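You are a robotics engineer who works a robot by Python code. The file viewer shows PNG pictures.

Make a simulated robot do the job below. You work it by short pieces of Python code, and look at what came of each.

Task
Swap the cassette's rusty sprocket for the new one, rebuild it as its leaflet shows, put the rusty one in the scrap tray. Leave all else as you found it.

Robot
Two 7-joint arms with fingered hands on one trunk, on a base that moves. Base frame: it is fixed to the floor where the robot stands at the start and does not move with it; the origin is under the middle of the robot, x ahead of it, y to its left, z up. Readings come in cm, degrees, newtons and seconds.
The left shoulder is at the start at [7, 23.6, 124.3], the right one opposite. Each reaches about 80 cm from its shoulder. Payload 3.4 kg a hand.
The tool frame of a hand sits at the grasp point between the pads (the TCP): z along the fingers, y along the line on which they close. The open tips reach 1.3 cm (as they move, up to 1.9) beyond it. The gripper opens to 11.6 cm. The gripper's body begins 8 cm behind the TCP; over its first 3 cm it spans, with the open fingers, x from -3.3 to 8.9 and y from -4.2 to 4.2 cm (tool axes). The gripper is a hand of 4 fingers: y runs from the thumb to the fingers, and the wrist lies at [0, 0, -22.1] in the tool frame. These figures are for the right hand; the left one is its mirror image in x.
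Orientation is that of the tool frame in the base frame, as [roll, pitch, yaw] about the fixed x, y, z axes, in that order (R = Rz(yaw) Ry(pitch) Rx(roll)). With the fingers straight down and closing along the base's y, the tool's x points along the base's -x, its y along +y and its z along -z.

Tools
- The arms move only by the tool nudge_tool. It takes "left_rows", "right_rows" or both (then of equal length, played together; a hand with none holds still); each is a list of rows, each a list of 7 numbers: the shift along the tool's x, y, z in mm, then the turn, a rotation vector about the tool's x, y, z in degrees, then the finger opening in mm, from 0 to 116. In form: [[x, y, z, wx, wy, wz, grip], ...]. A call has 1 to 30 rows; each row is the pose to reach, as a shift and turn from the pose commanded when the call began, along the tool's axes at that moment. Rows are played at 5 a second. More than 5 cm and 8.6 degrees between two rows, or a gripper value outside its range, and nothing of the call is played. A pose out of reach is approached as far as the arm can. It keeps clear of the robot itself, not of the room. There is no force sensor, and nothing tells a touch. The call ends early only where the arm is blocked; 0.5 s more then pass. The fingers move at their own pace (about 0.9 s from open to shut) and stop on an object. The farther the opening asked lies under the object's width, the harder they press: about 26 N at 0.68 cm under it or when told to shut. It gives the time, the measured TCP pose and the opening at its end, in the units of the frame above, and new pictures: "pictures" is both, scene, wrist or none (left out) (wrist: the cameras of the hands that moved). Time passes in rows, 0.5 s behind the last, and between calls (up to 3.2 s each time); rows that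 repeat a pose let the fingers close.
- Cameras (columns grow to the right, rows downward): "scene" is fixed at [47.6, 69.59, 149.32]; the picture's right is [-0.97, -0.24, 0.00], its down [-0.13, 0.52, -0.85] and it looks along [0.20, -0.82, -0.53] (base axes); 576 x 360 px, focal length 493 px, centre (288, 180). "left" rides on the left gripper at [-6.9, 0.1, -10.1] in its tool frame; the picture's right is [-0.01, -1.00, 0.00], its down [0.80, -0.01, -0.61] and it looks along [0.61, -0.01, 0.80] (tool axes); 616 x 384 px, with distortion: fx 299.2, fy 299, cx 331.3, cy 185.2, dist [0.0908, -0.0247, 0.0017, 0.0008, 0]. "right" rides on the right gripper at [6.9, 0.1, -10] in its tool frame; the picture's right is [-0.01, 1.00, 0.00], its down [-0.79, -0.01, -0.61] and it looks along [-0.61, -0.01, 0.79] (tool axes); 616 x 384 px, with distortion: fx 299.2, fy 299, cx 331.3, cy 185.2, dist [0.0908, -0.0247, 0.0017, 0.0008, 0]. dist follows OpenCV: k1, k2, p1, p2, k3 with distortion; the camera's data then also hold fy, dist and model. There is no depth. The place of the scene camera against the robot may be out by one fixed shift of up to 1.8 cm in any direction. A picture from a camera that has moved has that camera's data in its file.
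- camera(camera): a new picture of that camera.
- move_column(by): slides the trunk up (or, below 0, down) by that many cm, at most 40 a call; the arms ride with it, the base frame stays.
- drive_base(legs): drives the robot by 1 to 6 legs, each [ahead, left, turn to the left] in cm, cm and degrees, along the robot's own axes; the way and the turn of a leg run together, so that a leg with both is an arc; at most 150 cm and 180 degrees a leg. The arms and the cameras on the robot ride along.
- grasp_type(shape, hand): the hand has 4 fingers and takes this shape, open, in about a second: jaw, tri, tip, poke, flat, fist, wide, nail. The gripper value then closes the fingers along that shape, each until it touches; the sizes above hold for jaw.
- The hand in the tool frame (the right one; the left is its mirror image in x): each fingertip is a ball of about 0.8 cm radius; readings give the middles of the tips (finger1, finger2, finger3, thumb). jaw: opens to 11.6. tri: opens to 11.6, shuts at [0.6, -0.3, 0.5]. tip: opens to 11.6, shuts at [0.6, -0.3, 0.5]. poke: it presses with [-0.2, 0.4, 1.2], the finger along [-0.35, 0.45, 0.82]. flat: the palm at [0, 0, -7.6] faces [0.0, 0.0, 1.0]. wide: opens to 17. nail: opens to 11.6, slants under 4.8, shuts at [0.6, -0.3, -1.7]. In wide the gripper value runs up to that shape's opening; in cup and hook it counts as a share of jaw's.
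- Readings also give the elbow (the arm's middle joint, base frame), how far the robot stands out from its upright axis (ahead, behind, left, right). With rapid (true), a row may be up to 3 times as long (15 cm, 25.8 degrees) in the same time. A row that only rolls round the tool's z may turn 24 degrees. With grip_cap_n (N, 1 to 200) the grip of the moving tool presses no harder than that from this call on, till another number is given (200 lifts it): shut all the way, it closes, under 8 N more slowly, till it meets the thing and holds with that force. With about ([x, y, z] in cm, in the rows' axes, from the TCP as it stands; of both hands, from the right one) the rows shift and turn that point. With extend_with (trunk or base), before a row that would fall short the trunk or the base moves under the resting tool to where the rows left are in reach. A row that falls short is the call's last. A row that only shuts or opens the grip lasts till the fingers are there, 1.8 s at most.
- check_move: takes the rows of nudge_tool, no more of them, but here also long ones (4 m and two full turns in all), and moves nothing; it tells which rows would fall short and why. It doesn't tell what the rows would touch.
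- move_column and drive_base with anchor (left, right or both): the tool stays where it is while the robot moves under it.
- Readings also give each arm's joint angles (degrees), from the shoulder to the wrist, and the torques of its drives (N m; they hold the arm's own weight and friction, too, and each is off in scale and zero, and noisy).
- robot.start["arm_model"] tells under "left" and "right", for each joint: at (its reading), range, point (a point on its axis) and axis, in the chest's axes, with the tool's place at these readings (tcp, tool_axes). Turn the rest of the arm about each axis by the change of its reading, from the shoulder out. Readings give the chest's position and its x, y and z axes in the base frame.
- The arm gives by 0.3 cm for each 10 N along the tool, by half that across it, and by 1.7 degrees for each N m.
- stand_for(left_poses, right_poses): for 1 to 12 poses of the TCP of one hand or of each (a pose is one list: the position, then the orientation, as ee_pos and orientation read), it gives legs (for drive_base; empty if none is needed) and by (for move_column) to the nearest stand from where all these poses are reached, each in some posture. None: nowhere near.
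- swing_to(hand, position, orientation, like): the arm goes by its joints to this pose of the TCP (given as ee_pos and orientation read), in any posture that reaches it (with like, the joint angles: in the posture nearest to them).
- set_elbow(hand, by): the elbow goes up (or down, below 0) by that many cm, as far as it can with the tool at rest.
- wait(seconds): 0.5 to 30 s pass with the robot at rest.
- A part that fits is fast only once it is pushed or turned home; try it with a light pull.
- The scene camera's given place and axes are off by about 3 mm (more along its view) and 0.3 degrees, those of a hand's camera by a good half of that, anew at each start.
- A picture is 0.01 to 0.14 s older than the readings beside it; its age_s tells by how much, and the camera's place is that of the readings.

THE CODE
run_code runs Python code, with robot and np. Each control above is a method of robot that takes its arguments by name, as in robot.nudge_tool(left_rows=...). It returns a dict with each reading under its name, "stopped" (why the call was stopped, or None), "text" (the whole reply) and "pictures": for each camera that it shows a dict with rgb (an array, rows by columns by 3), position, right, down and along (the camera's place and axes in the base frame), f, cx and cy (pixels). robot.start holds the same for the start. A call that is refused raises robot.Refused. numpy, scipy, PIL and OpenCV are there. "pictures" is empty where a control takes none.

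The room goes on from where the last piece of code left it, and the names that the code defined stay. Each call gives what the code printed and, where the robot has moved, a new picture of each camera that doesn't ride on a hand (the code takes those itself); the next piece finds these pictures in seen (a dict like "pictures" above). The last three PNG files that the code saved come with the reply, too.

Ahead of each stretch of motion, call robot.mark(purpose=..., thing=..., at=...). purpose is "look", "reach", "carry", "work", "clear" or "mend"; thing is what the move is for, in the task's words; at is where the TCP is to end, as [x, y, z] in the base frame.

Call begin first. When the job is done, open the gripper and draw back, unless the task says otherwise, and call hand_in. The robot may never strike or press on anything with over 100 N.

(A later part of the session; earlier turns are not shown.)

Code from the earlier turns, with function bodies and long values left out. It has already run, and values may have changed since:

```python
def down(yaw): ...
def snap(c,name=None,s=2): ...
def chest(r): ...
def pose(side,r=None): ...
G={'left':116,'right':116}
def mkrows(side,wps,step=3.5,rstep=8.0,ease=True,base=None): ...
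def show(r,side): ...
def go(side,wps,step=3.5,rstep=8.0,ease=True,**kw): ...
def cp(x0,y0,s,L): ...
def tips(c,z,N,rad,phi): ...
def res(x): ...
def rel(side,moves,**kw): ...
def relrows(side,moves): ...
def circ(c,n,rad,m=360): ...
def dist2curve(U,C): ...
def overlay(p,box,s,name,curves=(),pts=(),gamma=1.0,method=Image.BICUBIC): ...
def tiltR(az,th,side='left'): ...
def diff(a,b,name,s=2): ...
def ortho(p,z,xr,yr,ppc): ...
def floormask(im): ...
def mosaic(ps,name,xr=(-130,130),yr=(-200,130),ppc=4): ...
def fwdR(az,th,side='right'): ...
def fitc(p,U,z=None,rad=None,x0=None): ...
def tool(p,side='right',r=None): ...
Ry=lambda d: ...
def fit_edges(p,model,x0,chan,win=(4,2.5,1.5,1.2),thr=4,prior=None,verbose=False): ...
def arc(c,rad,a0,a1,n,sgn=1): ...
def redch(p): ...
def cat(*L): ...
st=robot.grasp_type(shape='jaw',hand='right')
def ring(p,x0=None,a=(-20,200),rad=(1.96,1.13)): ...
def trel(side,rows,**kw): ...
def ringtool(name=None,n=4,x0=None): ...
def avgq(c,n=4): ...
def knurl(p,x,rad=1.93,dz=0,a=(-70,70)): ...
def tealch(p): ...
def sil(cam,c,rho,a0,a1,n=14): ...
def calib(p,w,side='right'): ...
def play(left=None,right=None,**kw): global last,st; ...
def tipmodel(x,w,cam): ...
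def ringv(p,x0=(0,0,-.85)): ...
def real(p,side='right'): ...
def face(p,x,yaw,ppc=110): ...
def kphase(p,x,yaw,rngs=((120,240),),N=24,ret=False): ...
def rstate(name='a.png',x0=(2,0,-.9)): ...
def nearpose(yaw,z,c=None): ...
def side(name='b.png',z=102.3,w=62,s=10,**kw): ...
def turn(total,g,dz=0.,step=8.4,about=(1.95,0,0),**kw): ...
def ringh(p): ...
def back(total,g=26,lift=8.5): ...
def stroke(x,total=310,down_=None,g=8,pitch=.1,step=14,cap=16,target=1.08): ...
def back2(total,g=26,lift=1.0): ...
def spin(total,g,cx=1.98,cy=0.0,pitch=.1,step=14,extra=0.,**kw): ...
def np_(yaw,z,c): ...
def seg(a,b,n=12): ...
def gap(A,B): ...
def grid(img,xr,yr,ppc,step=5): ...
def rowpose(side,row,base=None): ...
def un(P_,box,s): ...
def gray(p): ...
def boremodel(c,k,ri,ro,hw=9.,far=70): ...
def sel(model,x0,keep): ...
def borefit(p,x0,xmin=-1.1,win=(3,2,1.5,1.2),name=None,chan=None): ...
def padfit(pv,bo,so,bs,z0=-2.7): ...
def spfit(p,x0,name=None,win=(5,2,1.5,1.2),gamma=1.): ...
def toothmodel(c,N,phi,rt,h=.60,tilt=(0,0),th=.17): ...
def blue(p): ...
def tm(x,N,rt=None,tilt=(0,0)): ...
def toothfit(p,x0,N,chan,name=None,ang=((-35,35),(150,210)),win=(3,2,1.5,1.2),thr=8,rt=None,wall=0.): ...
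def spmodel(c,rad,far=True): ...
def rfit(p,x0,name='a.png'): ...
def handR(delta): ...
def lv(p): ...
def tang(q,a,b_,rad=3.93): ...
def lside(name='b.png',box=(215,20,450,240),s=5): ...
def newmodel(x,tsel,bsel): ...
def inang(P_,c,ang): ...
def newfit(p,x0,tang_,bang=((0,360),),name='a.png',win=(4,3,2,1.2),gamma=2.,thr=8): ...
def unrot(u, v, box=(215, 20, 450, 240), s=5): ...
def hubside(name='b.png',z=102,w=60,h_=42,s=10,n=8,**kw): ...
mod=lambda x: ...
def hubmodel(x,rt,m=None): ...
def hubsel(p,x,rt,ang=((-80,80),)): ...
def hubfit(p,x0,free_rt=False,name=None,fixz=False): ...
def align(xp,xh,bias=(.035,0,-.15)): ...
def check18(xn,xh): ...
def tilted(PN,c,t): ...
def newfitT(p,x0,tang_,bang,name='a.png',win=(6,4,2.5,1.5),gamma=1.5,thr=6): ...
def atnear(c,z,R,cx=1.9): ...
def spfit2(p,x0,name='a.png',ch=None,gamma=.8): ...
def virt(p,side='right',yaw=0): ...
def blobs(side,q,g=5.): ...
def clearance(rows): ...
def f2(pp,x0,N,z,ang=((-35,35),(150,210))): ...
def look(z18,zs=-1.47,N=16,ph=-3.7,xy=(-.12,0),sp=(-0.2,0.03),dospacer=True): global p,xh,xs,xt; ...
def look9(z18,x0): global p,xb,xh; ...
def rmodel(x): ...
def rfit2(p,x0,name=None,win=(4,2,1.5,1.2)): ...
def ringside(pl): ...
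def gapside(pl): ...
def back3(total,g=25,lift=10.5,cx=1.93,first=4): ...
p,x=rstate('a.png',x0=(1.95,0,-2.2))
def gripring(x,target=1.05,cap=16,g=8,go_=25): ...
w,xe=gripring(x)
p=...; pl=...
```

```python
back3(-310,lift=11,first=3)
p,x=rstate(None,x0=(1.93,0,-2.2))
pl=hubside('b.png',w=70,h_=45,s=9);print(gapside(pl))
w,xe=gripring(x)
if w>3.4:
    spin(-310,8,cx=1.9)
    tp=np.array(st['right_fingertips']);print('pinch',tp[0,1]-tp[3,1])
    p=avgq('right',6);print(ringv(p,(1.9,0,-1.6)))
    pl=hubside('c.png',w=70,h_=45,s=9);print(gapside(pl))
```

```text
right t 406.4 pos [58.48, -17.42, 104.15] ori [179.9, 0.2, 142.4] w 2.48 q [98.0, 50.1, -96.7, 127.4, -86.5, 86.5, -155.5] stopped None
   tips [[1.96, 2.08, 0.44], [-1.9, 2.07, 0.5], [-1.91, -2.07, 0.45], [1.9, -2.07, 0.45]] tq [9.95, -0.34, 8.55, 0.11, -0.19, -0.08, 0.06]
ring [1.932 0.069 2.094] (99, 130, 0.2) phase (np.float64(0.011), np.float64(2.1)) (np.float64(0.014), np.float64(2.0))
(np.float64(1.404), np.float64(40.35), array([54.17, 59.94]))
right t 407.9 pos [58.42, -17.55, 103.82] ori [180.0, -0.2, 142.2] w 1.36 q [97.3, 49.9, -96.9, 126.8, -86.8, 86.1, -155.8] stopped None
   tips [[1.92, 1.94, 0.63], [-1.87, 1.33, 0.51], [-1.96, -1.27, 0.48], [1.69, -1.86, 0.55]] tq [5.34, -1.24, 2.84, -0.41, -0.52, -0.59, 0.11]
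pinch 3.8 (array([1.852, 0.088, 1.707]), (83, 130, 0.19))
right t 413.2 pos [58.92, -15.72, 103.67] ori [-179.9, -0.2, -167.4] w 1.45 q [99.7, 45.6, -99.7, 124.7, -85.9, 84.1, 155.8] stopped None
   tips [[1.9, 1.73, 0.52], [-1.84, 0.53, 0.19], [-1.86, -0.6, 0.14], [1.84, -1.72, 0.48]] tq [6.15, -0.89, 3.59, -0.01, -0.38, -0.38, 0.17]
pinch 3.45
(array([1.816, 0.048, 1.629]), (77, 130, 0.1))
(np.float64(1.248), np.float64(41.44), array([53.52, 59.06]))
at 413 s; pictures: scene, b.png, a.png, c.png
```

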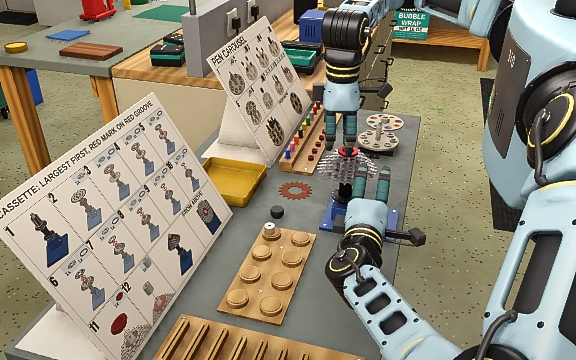

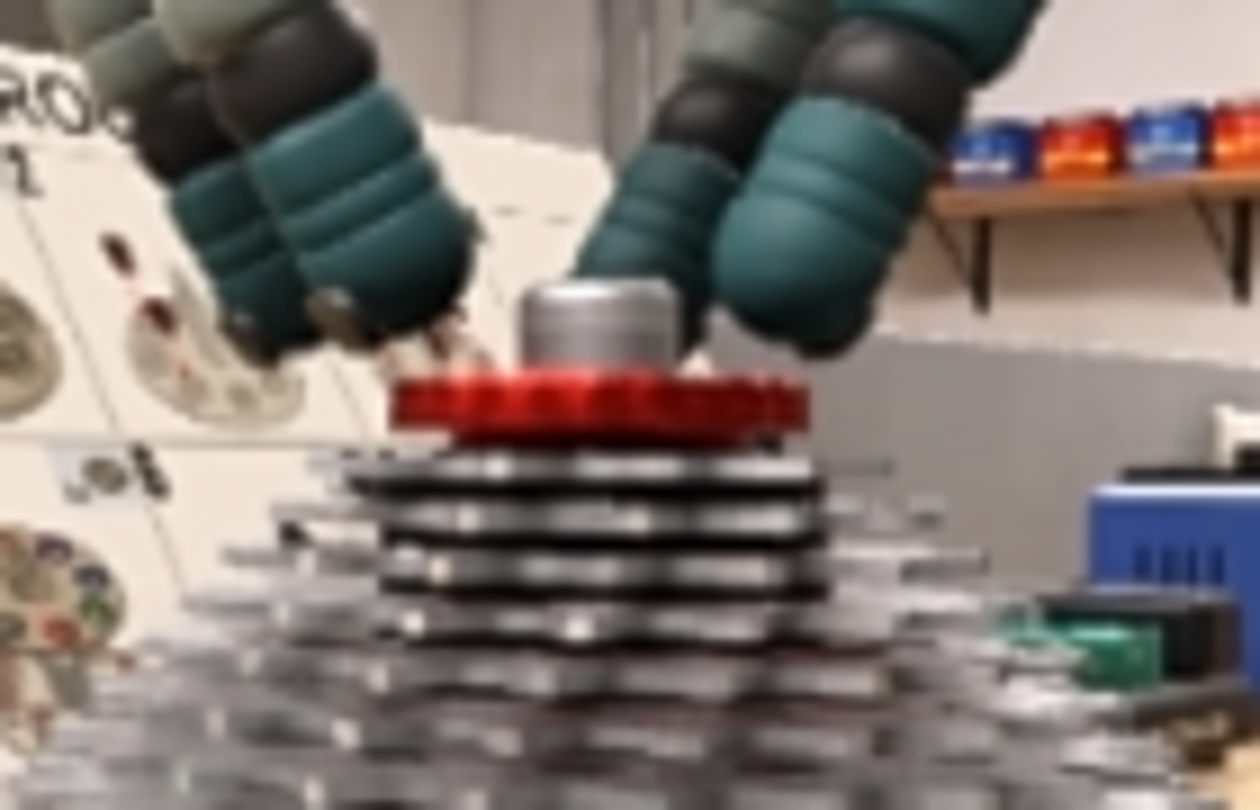

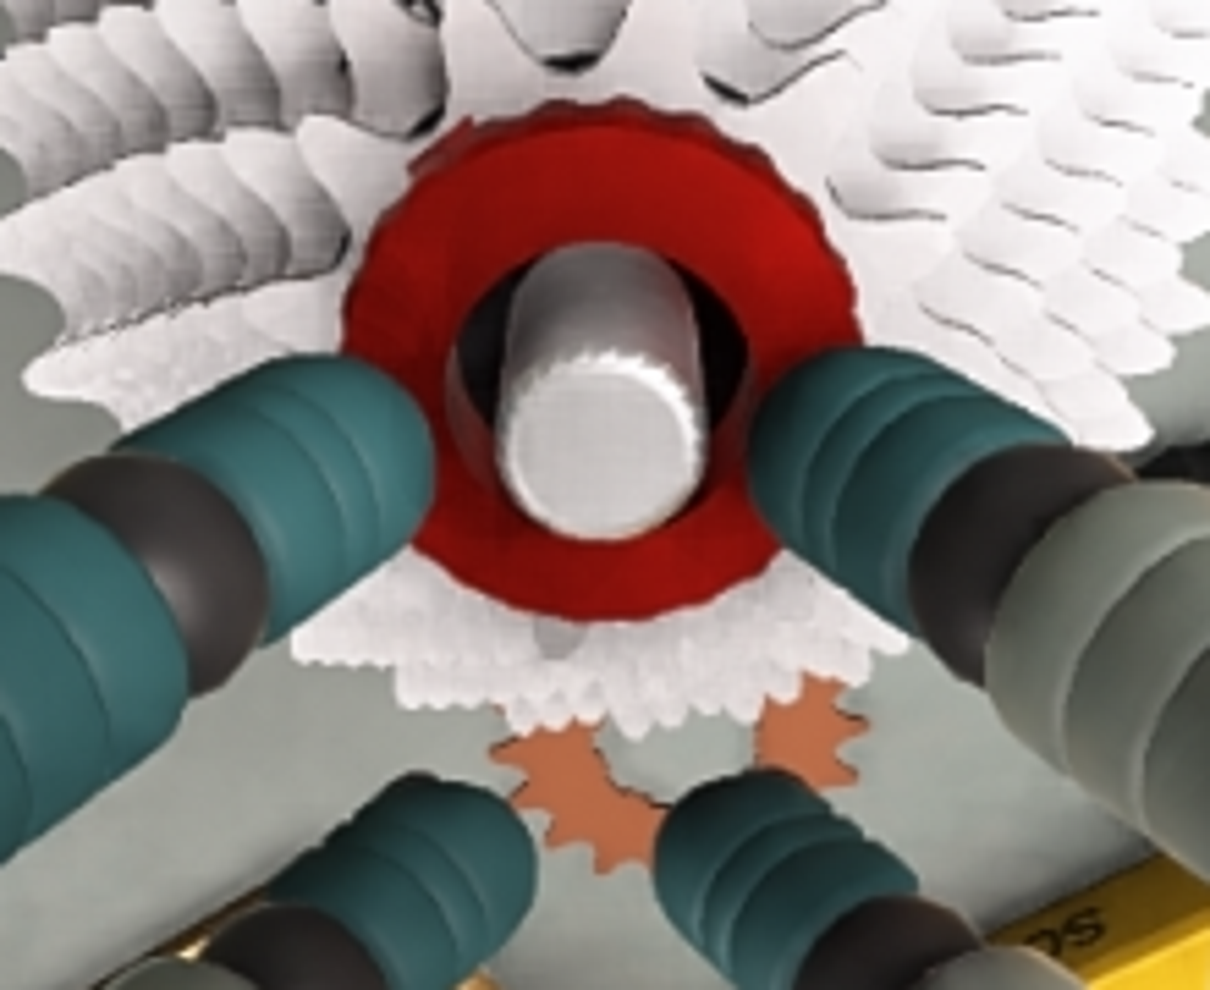

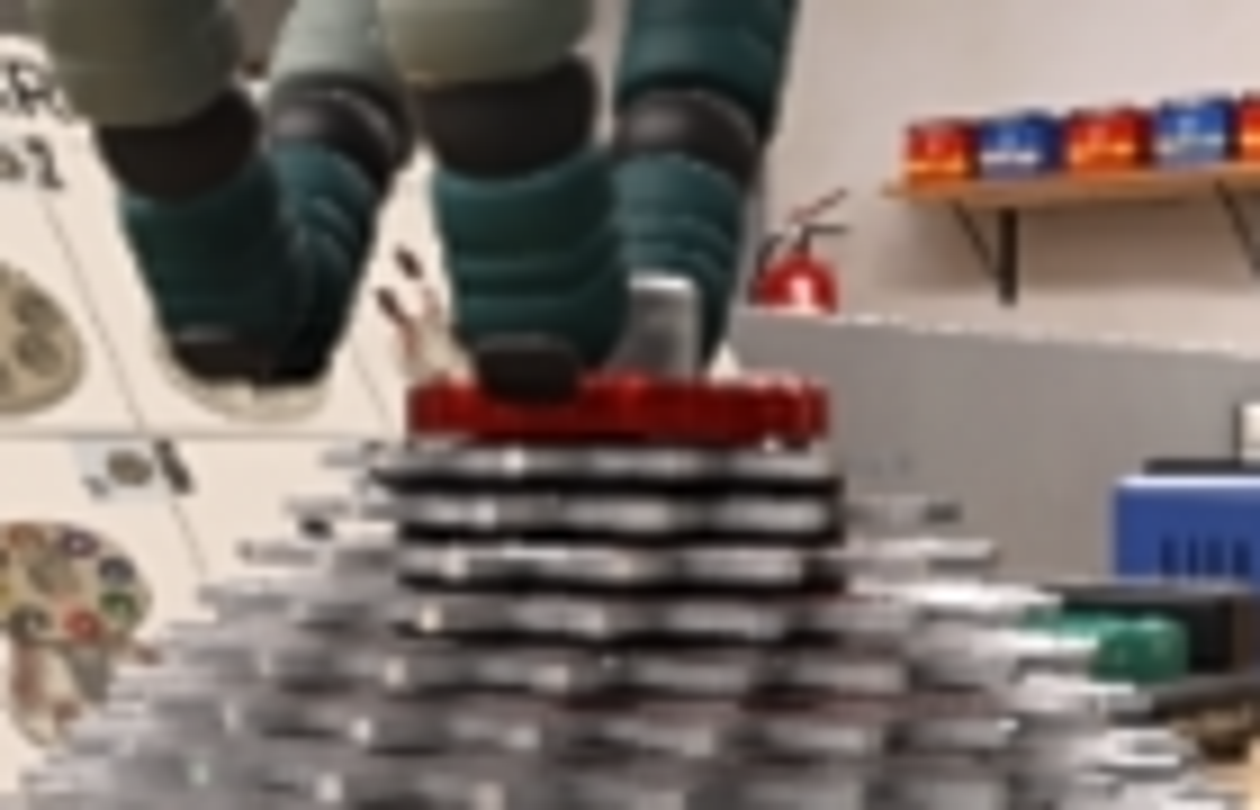

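```python
back3(-310,lift=11,first=3)
p,x=rstate(None,x0=(1.93,0,-2.2))
pl=hubside('b.png',w=70,h_=45,s=9);print(gapside(pl))
w,xe=gripring(x,target=1.0)
def rph():
    p=avgq('right',8);xe=ringv(p,(1.9,0,-1.6))[0];tp=np.array(st['right_fingertips'])
    out=(np.round(xe,2),'hand phase',kphase(p,xe,0,((145,215),)),kphase(p,xe,0,((-45,45),)),'pinch',round(tp[0,1]-tp[3,1],2),'tq7',st['right_joint torques'][6],'yaw',st['right_orientation'][2])
    print(*out);return p
p=rph()
if w>3.4:
    spin(-98,8,cx=1.9);p=rph();overlay(p,(220,40,440,220),5.5,'a.png')
    pl=hubside('c.png',w=70,h_=45,s=9)
```

```text
right t 417.8 pos [58.7, -17.52, 104.06] ori [-180.0, 0.1, 142.4] w 2.58 q [95.5, 50.1, -94.4, 127.2, -87.5, 87.7, -155.5] stopped None
   tips [[1.85, 2.04, 0.38], [-1.9, 2.11, 0.36], [-1.89, -2.04, 0.43], [1.91, -1.99, 0.44]] tq [10.83, -0.22, 8.91, 0.2, -0.17, -0.07, 0.01]
ring [1.947 0.025 2.131] (99, 130, 0.2) phase (np.float64(0.012), np.float64(8.6)) (np.float64(0.016), np.float64(9.2))
(np.float64(1.285), np.float64(41.76), array([54.18, 59.93]))
right t 419.3 pos [58.43, -17.39, 103.62] ori [179.9, -0.2, 142.4] w 2.15 q [94.6, 50.1, -94.8, 126.9, -88.2, 87.1, -155.8] stopped None
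   tips [[1.9, 2.1, 0.53], [-1.92, 1.42, 0.43], [-1.98, -1.41, 0.32], [1.93, -2.06, 0.39]] tq [5.98, -1.35, 3.31, -0.2, -0.41, -0.15, 0.1]
pinch 4.16 (array([1.91 , 0.014, 1.554]), (88, 130, 0.1))
[1.91 0.02 1.55] hand phase (np.float64(0.013), np.float64(1.5)) (np.float64(0.012), np.float64(1.4)) pinch 4.16 tq7 0.1 yaw 142.4
right t 421.5 pos [55.43, -17.51, 103.48] ori [179.8, -0.4, 44.7] w 2.05 q [95.1, 52.3, -95.6, 133.6, -89.1, 86.6, -53.5] stopped None
   tips [[1.9, 1.84, 0.34], [-1.87, 0.52, 0.16], [-1.9, -0.45, 0.16], [1.86, -1.82, 0.38]] tq [5.7, -1.08, 3.83, -0.94, -0.69, -0.23, 0.54]
[ 1.82 -0.    1.53] hand phase (np.float64(0.008), np.float64(4.5)) (np.float64(0.011), np.float64(4.8)) pinch 3.66 tq7 0.54 yaw 44.7
at 422 s; pictures: scene, b.png, a.png, c.png
```

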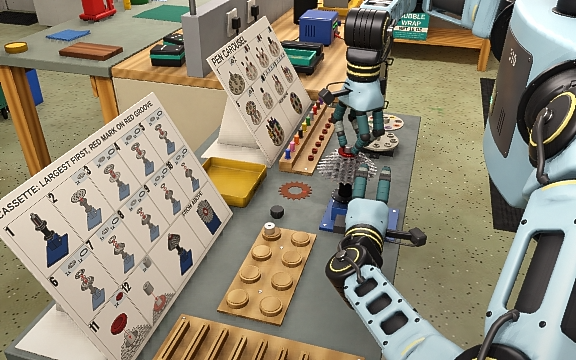

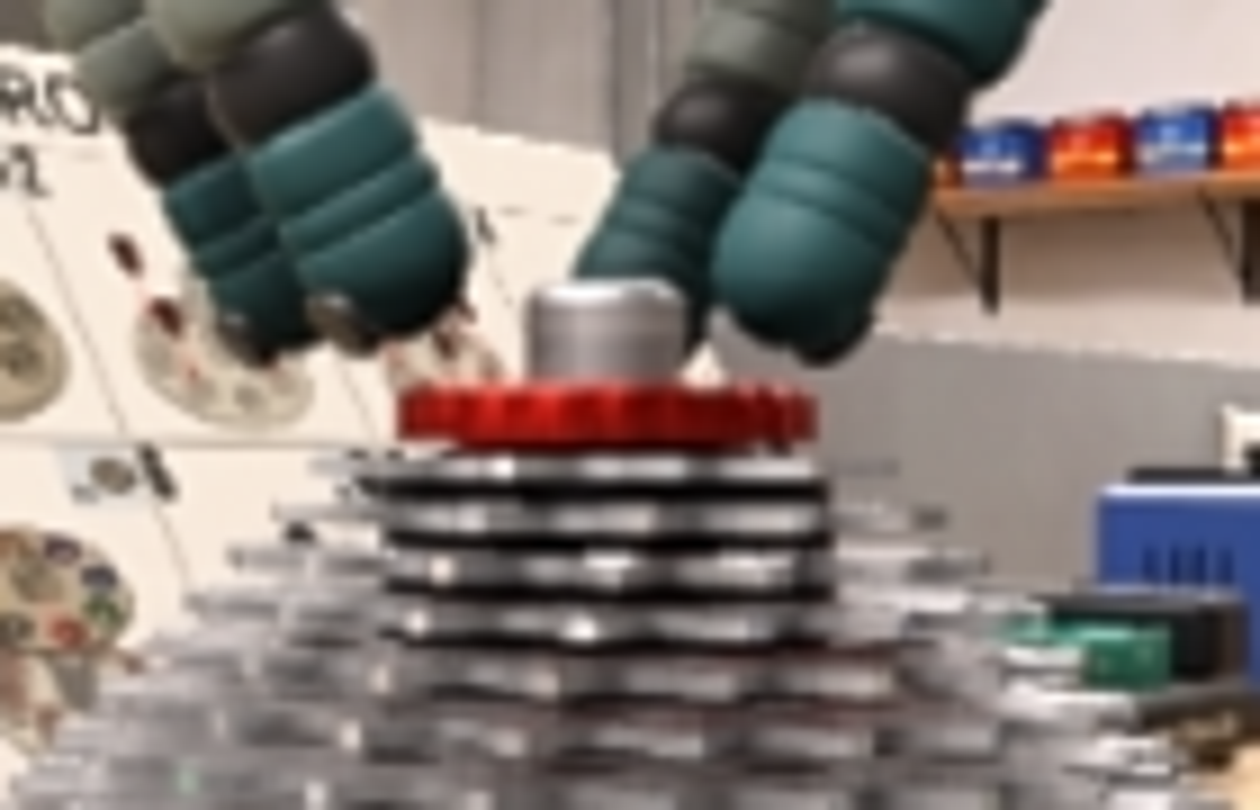

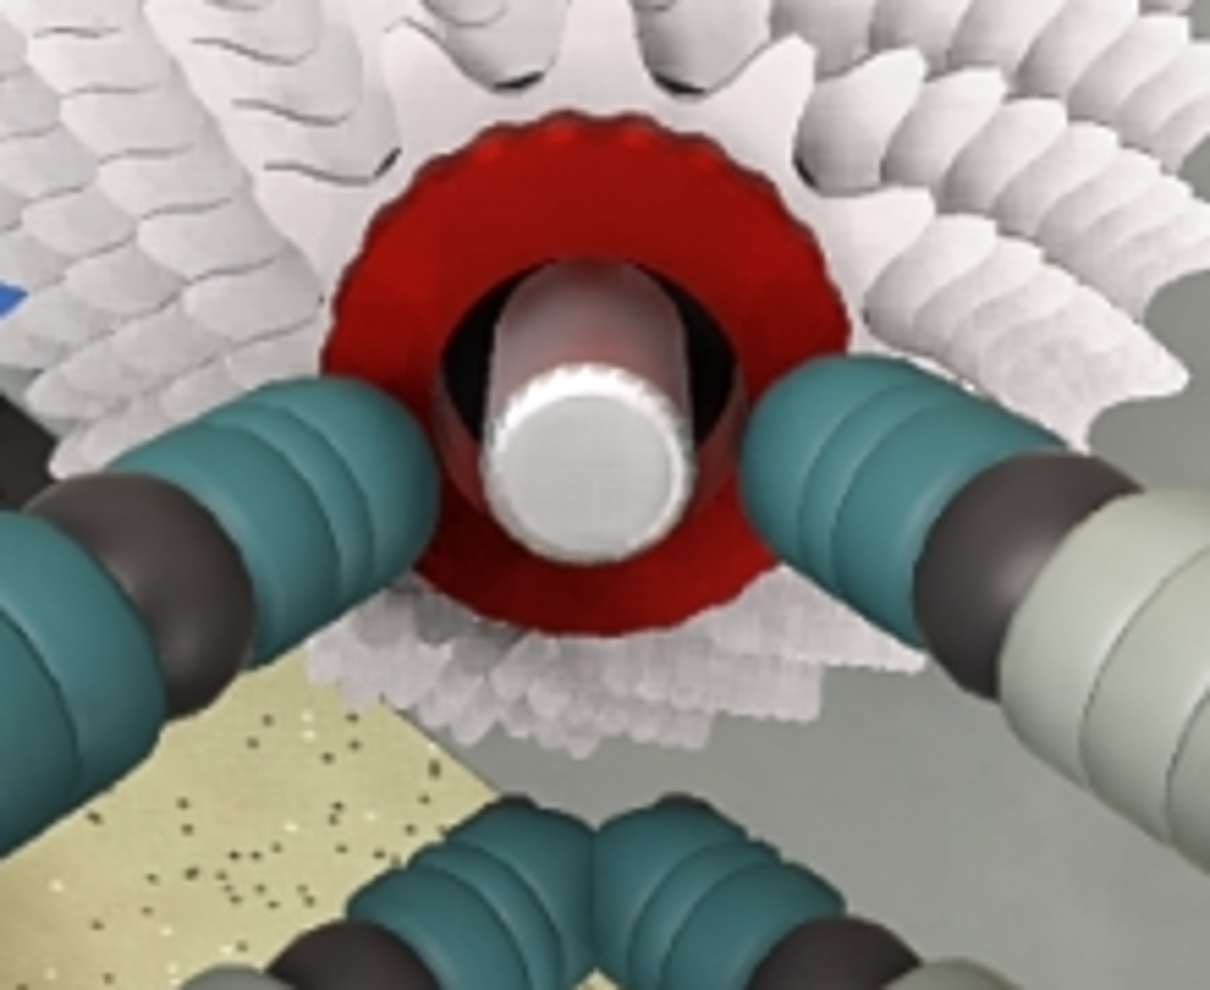

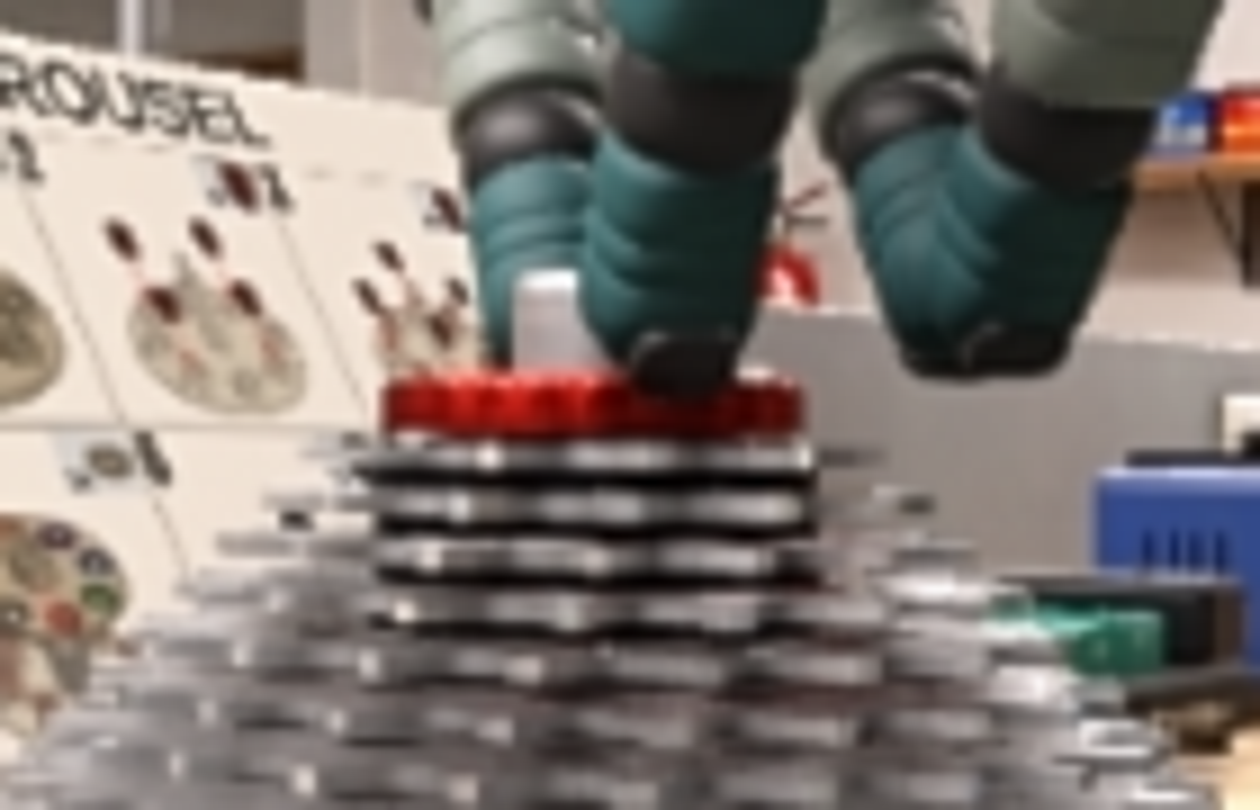

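```python
spin(-22,8,cx=1.86,pitch=0,step=8);p=rph();overlay(p,(220,40,440,220),5.5,'a.png')
pl=hubside('c.png',w=70,h_=45,s=9)
```

```text
right t 422.8 pos [55.26, -16.73, 103.4] ori [179.7, -0.4, 22.9] w 2.05 q [94.6, 50.8, -95.0, 133.8, -89.4, 87.0, -30.0] stopped None
   tips [[1.9, 1.84, 0.34], [-1.87, 0.52, 0.16], [-1.9, -0.45, 0.16], [1.76, -1.77, 0.31]] tq [5.09, -0.43, 2.29, -0.34, 0.1, 0.11, 0.8]
[ 1.59 -0.01  1.53] hand phase (np.float64(0.011), np.float64(3.8)) (np.float64(0.011), np.float64(4.3)) pinch 3.61 tq7 0.8 yaw 22.9
at 423 s; pictures: scene, a.png, c.png
```

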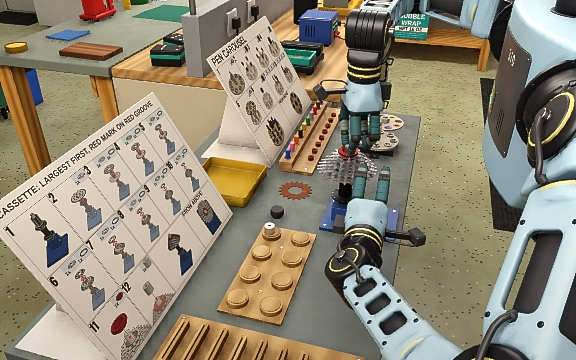

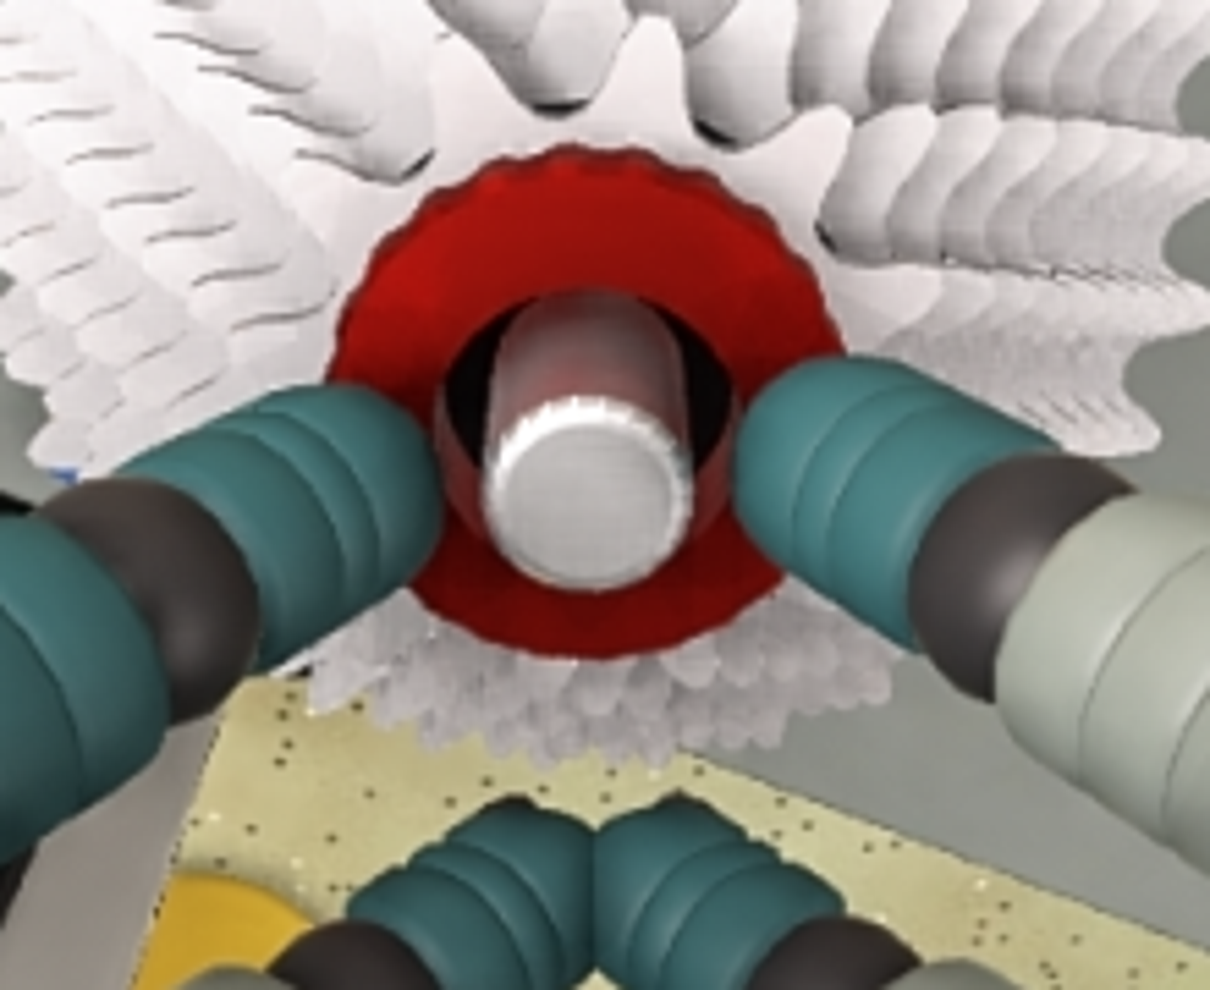

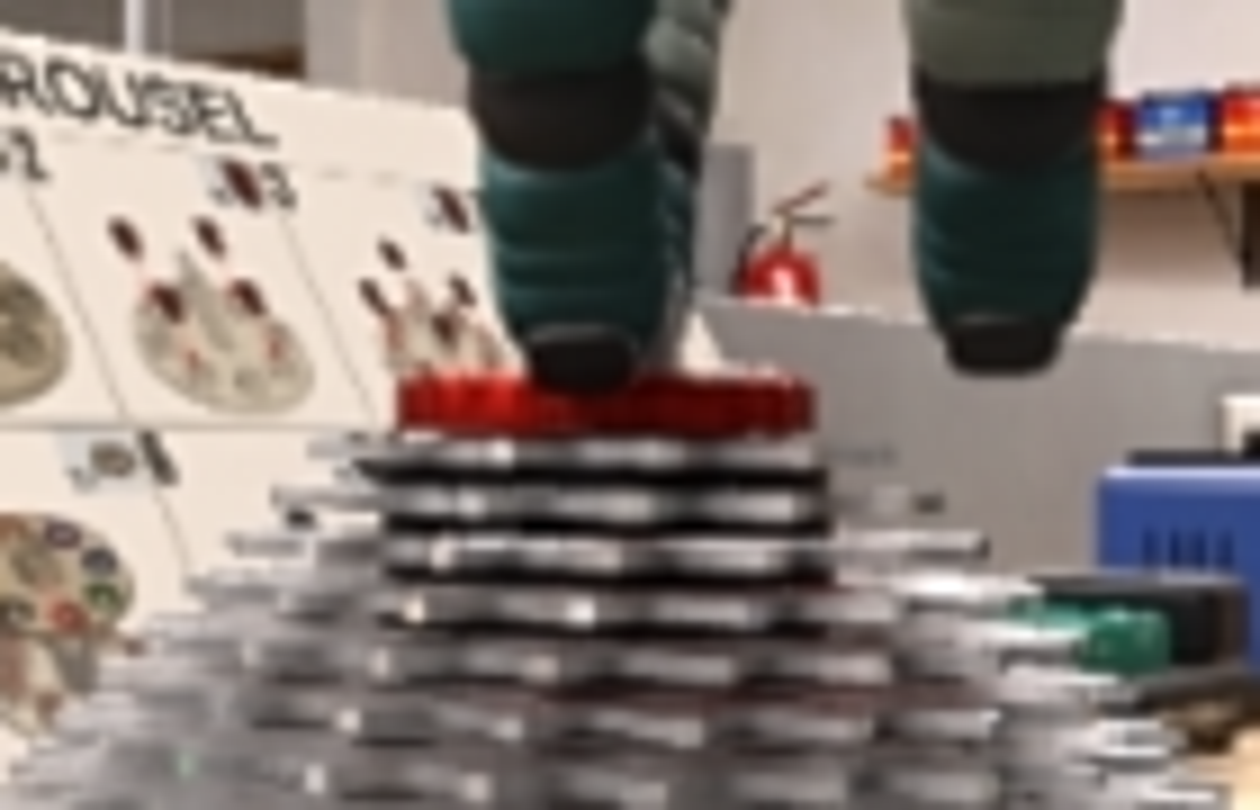

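```python
spin(-10,8,cx=1.65,pitch=0,step=5);p=rph();overlay(p,(220,40,440,220),5.5,'a.png')
pl=hubside('c.png',w=45,h_=28,s=14)
```

```text
right t 423.8 pos [55.09, -16.51, 103.63] ori [179.6, -0.6, 13.7] w 2.1 q [97.0, 50.2, -96.5, 134.0, -88.2, 86.2, -20.1] stopped None
   tips [[1.9, 1.84, 0.34], [-1.87, 0.52, 0.16], [-1.9, -0.45, 0.16], [1.7, -1.74, 0.43]] tq [6.03, -0.61, 2.19, -0.94, -0.14, -0.06, 0.76]
[ 1.66 -0.01  1.53] hand phase (np.float64(0.012), np.float64(12.6)) (np.float64(0.015), np.float64(13.2)) pinch 3.58 tq7 0.76 yaw 13.7
at 424 s; pictures: scene, a.png, c.png
```

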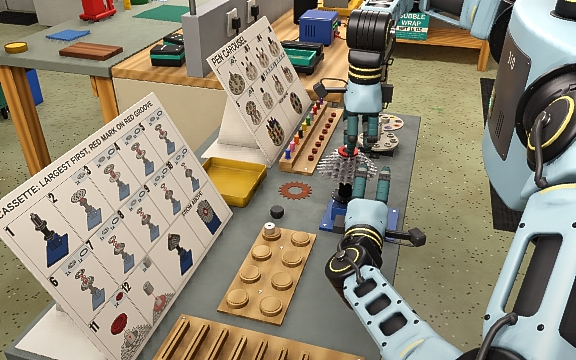

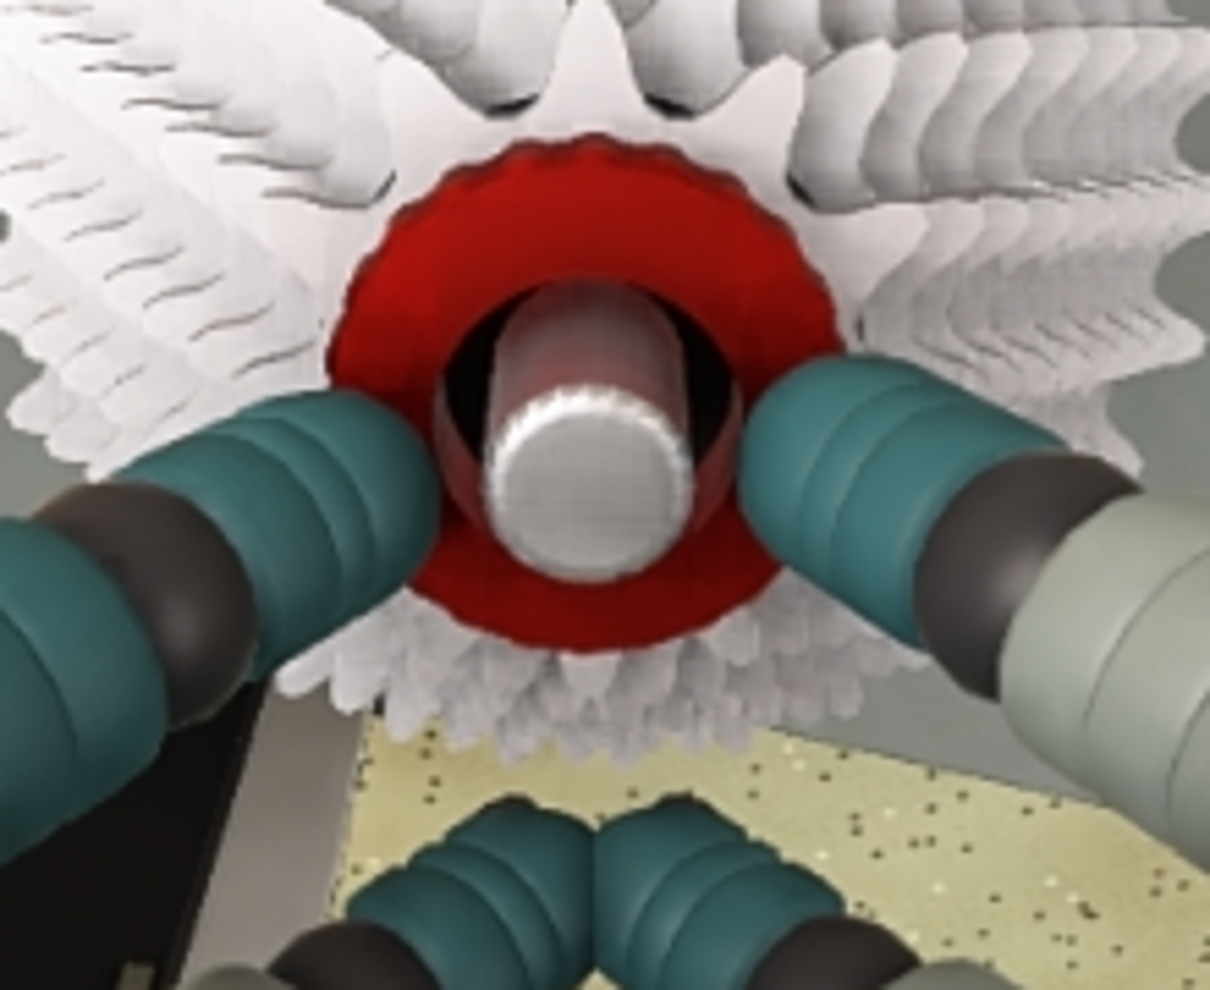

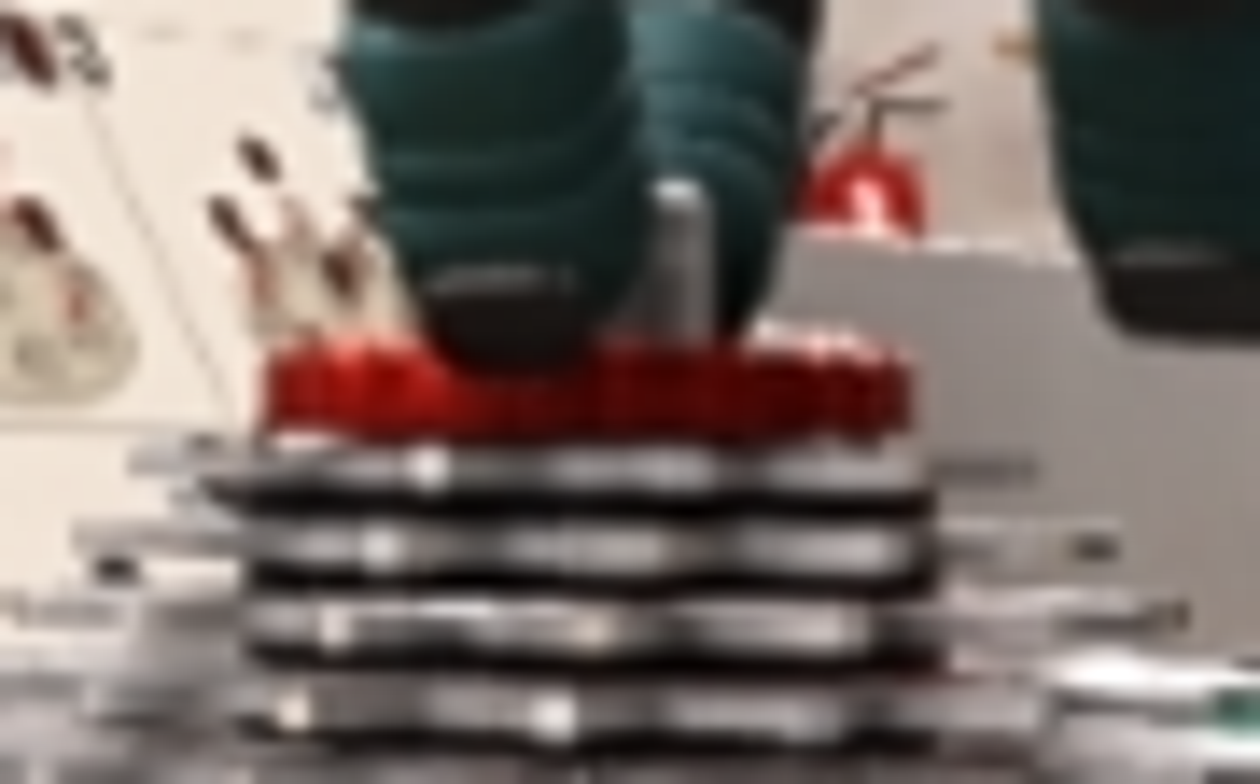

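```python
robot.mark(purpose='clear',thing='lockring',at=[55.2,-16.5,105.2])
trel('right',[[0,0,-3,0,0,-2,8],[0,0,-4.5,0,0,-2,27],[0,0,-12,0,0,-2,27],[0,0,-22,0,0,-2,27]],about=[1.7,0,0])
p,x=rstate('a.png',x0=(1.75,0,-3.2))
pl=hubside('c.png',w=45,h_=28,s=14,n=16);pl2=hubside('b.png',w=70,h_=45,s=9);print(gapside(pl2))
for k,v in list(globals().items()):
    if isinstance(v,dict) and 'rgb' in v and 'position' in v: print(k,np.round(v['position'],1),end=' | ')
```

```text
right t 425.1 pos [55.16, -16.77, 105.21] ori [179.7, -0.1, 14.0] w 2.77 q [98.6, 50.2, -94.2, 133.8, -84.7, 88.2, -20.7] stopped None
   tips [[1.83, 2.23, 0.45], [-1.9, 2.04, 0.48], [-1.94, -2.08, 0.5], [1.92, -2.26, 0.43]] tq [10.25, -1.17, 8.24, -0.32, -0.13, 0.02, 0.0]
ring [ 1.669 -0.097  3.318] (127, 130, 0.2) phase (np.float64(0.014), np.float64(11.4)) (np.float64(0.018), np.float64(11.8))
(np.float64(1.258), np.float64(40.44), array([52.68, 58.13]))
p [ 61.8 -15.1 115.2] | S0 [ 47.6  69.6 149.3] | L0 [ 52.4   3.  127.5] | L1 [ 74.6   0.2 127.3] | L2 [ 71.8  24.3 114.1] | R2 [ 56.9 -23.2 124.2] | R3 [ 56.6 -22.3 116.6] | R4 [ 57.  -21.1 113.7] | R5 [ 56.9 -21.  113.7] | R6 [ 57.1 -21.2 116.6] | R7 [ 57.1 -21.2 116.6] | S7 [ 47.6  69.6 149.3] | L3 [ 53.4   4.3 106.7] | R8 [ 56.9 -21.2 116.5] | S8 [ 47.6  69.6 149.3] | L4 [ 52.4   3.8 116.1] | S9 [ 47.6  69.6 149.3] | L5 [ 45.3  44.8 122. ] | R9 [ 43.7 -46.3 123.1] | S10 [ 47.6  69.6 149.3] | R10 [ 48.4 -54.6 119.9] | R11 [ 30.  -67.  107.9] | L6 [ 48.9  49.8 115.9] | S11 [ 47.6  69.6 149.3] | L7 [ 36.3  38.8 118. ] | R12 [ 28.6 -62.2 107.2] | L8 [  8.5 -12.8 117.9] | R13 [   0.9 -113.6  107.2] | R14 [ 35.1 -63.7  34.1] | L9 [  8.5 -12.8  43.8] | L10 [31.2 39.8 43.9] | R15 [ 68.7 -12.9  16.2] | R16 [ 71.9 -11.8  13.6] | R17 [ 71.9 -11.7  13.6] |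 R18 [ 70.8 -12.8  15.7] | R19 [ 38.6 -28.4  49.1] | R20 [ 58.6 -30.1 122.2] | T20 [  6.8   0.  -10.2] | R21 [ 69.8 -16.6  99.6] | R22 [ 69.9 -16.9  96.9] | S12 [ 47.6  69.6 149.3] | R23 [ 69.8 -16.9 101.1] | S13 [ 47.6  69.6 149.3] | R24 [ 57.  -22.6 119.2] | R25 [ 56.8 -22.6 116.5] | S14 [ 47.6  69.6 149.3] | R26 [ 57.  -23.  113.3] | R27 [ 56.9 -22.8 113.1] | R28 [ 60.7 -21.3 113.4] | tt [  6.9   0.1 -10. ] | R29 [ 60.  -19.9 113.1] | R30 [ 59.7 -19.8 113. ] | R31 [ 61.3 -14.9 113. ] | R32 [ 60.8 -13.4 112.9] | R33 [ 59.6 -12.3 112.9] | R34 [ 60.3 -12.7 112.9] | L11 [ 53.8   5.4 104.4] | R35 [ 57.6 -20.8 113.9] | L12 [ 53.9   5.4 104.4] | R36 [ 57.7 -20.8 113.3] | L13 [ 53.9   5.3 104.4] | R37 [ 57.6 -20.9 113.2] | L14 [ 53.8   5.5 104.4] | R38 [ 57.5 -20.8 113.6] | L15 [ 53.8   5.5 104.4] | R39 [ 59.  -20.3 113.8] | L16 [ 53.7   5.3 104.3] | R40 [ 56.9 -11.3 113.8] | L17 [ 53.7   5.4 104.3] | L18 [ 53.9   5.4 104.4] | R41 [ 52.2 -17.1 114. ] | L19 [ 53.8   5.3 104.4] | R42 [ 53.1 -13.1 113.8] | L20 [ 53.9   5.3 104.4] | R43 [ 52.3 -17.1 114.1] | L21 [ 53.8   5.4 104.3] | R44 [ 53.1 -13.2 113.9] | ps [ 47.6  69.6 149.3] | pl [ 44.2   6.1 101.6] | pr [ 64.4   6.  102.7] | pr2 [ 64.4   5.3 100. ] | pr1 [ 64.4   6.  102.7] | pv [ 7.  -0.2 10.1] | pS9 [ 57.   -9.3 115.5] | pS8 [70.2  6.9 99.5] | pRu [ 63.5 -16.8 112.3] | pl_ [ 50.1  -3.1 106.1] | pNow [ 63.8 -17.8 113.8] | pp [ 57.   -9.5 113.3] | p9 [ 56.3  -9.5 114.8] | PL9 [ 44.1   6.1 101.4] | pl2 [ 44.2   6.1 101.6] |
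at 425 s; pictures: scene, a.png, c.png, b.png
```

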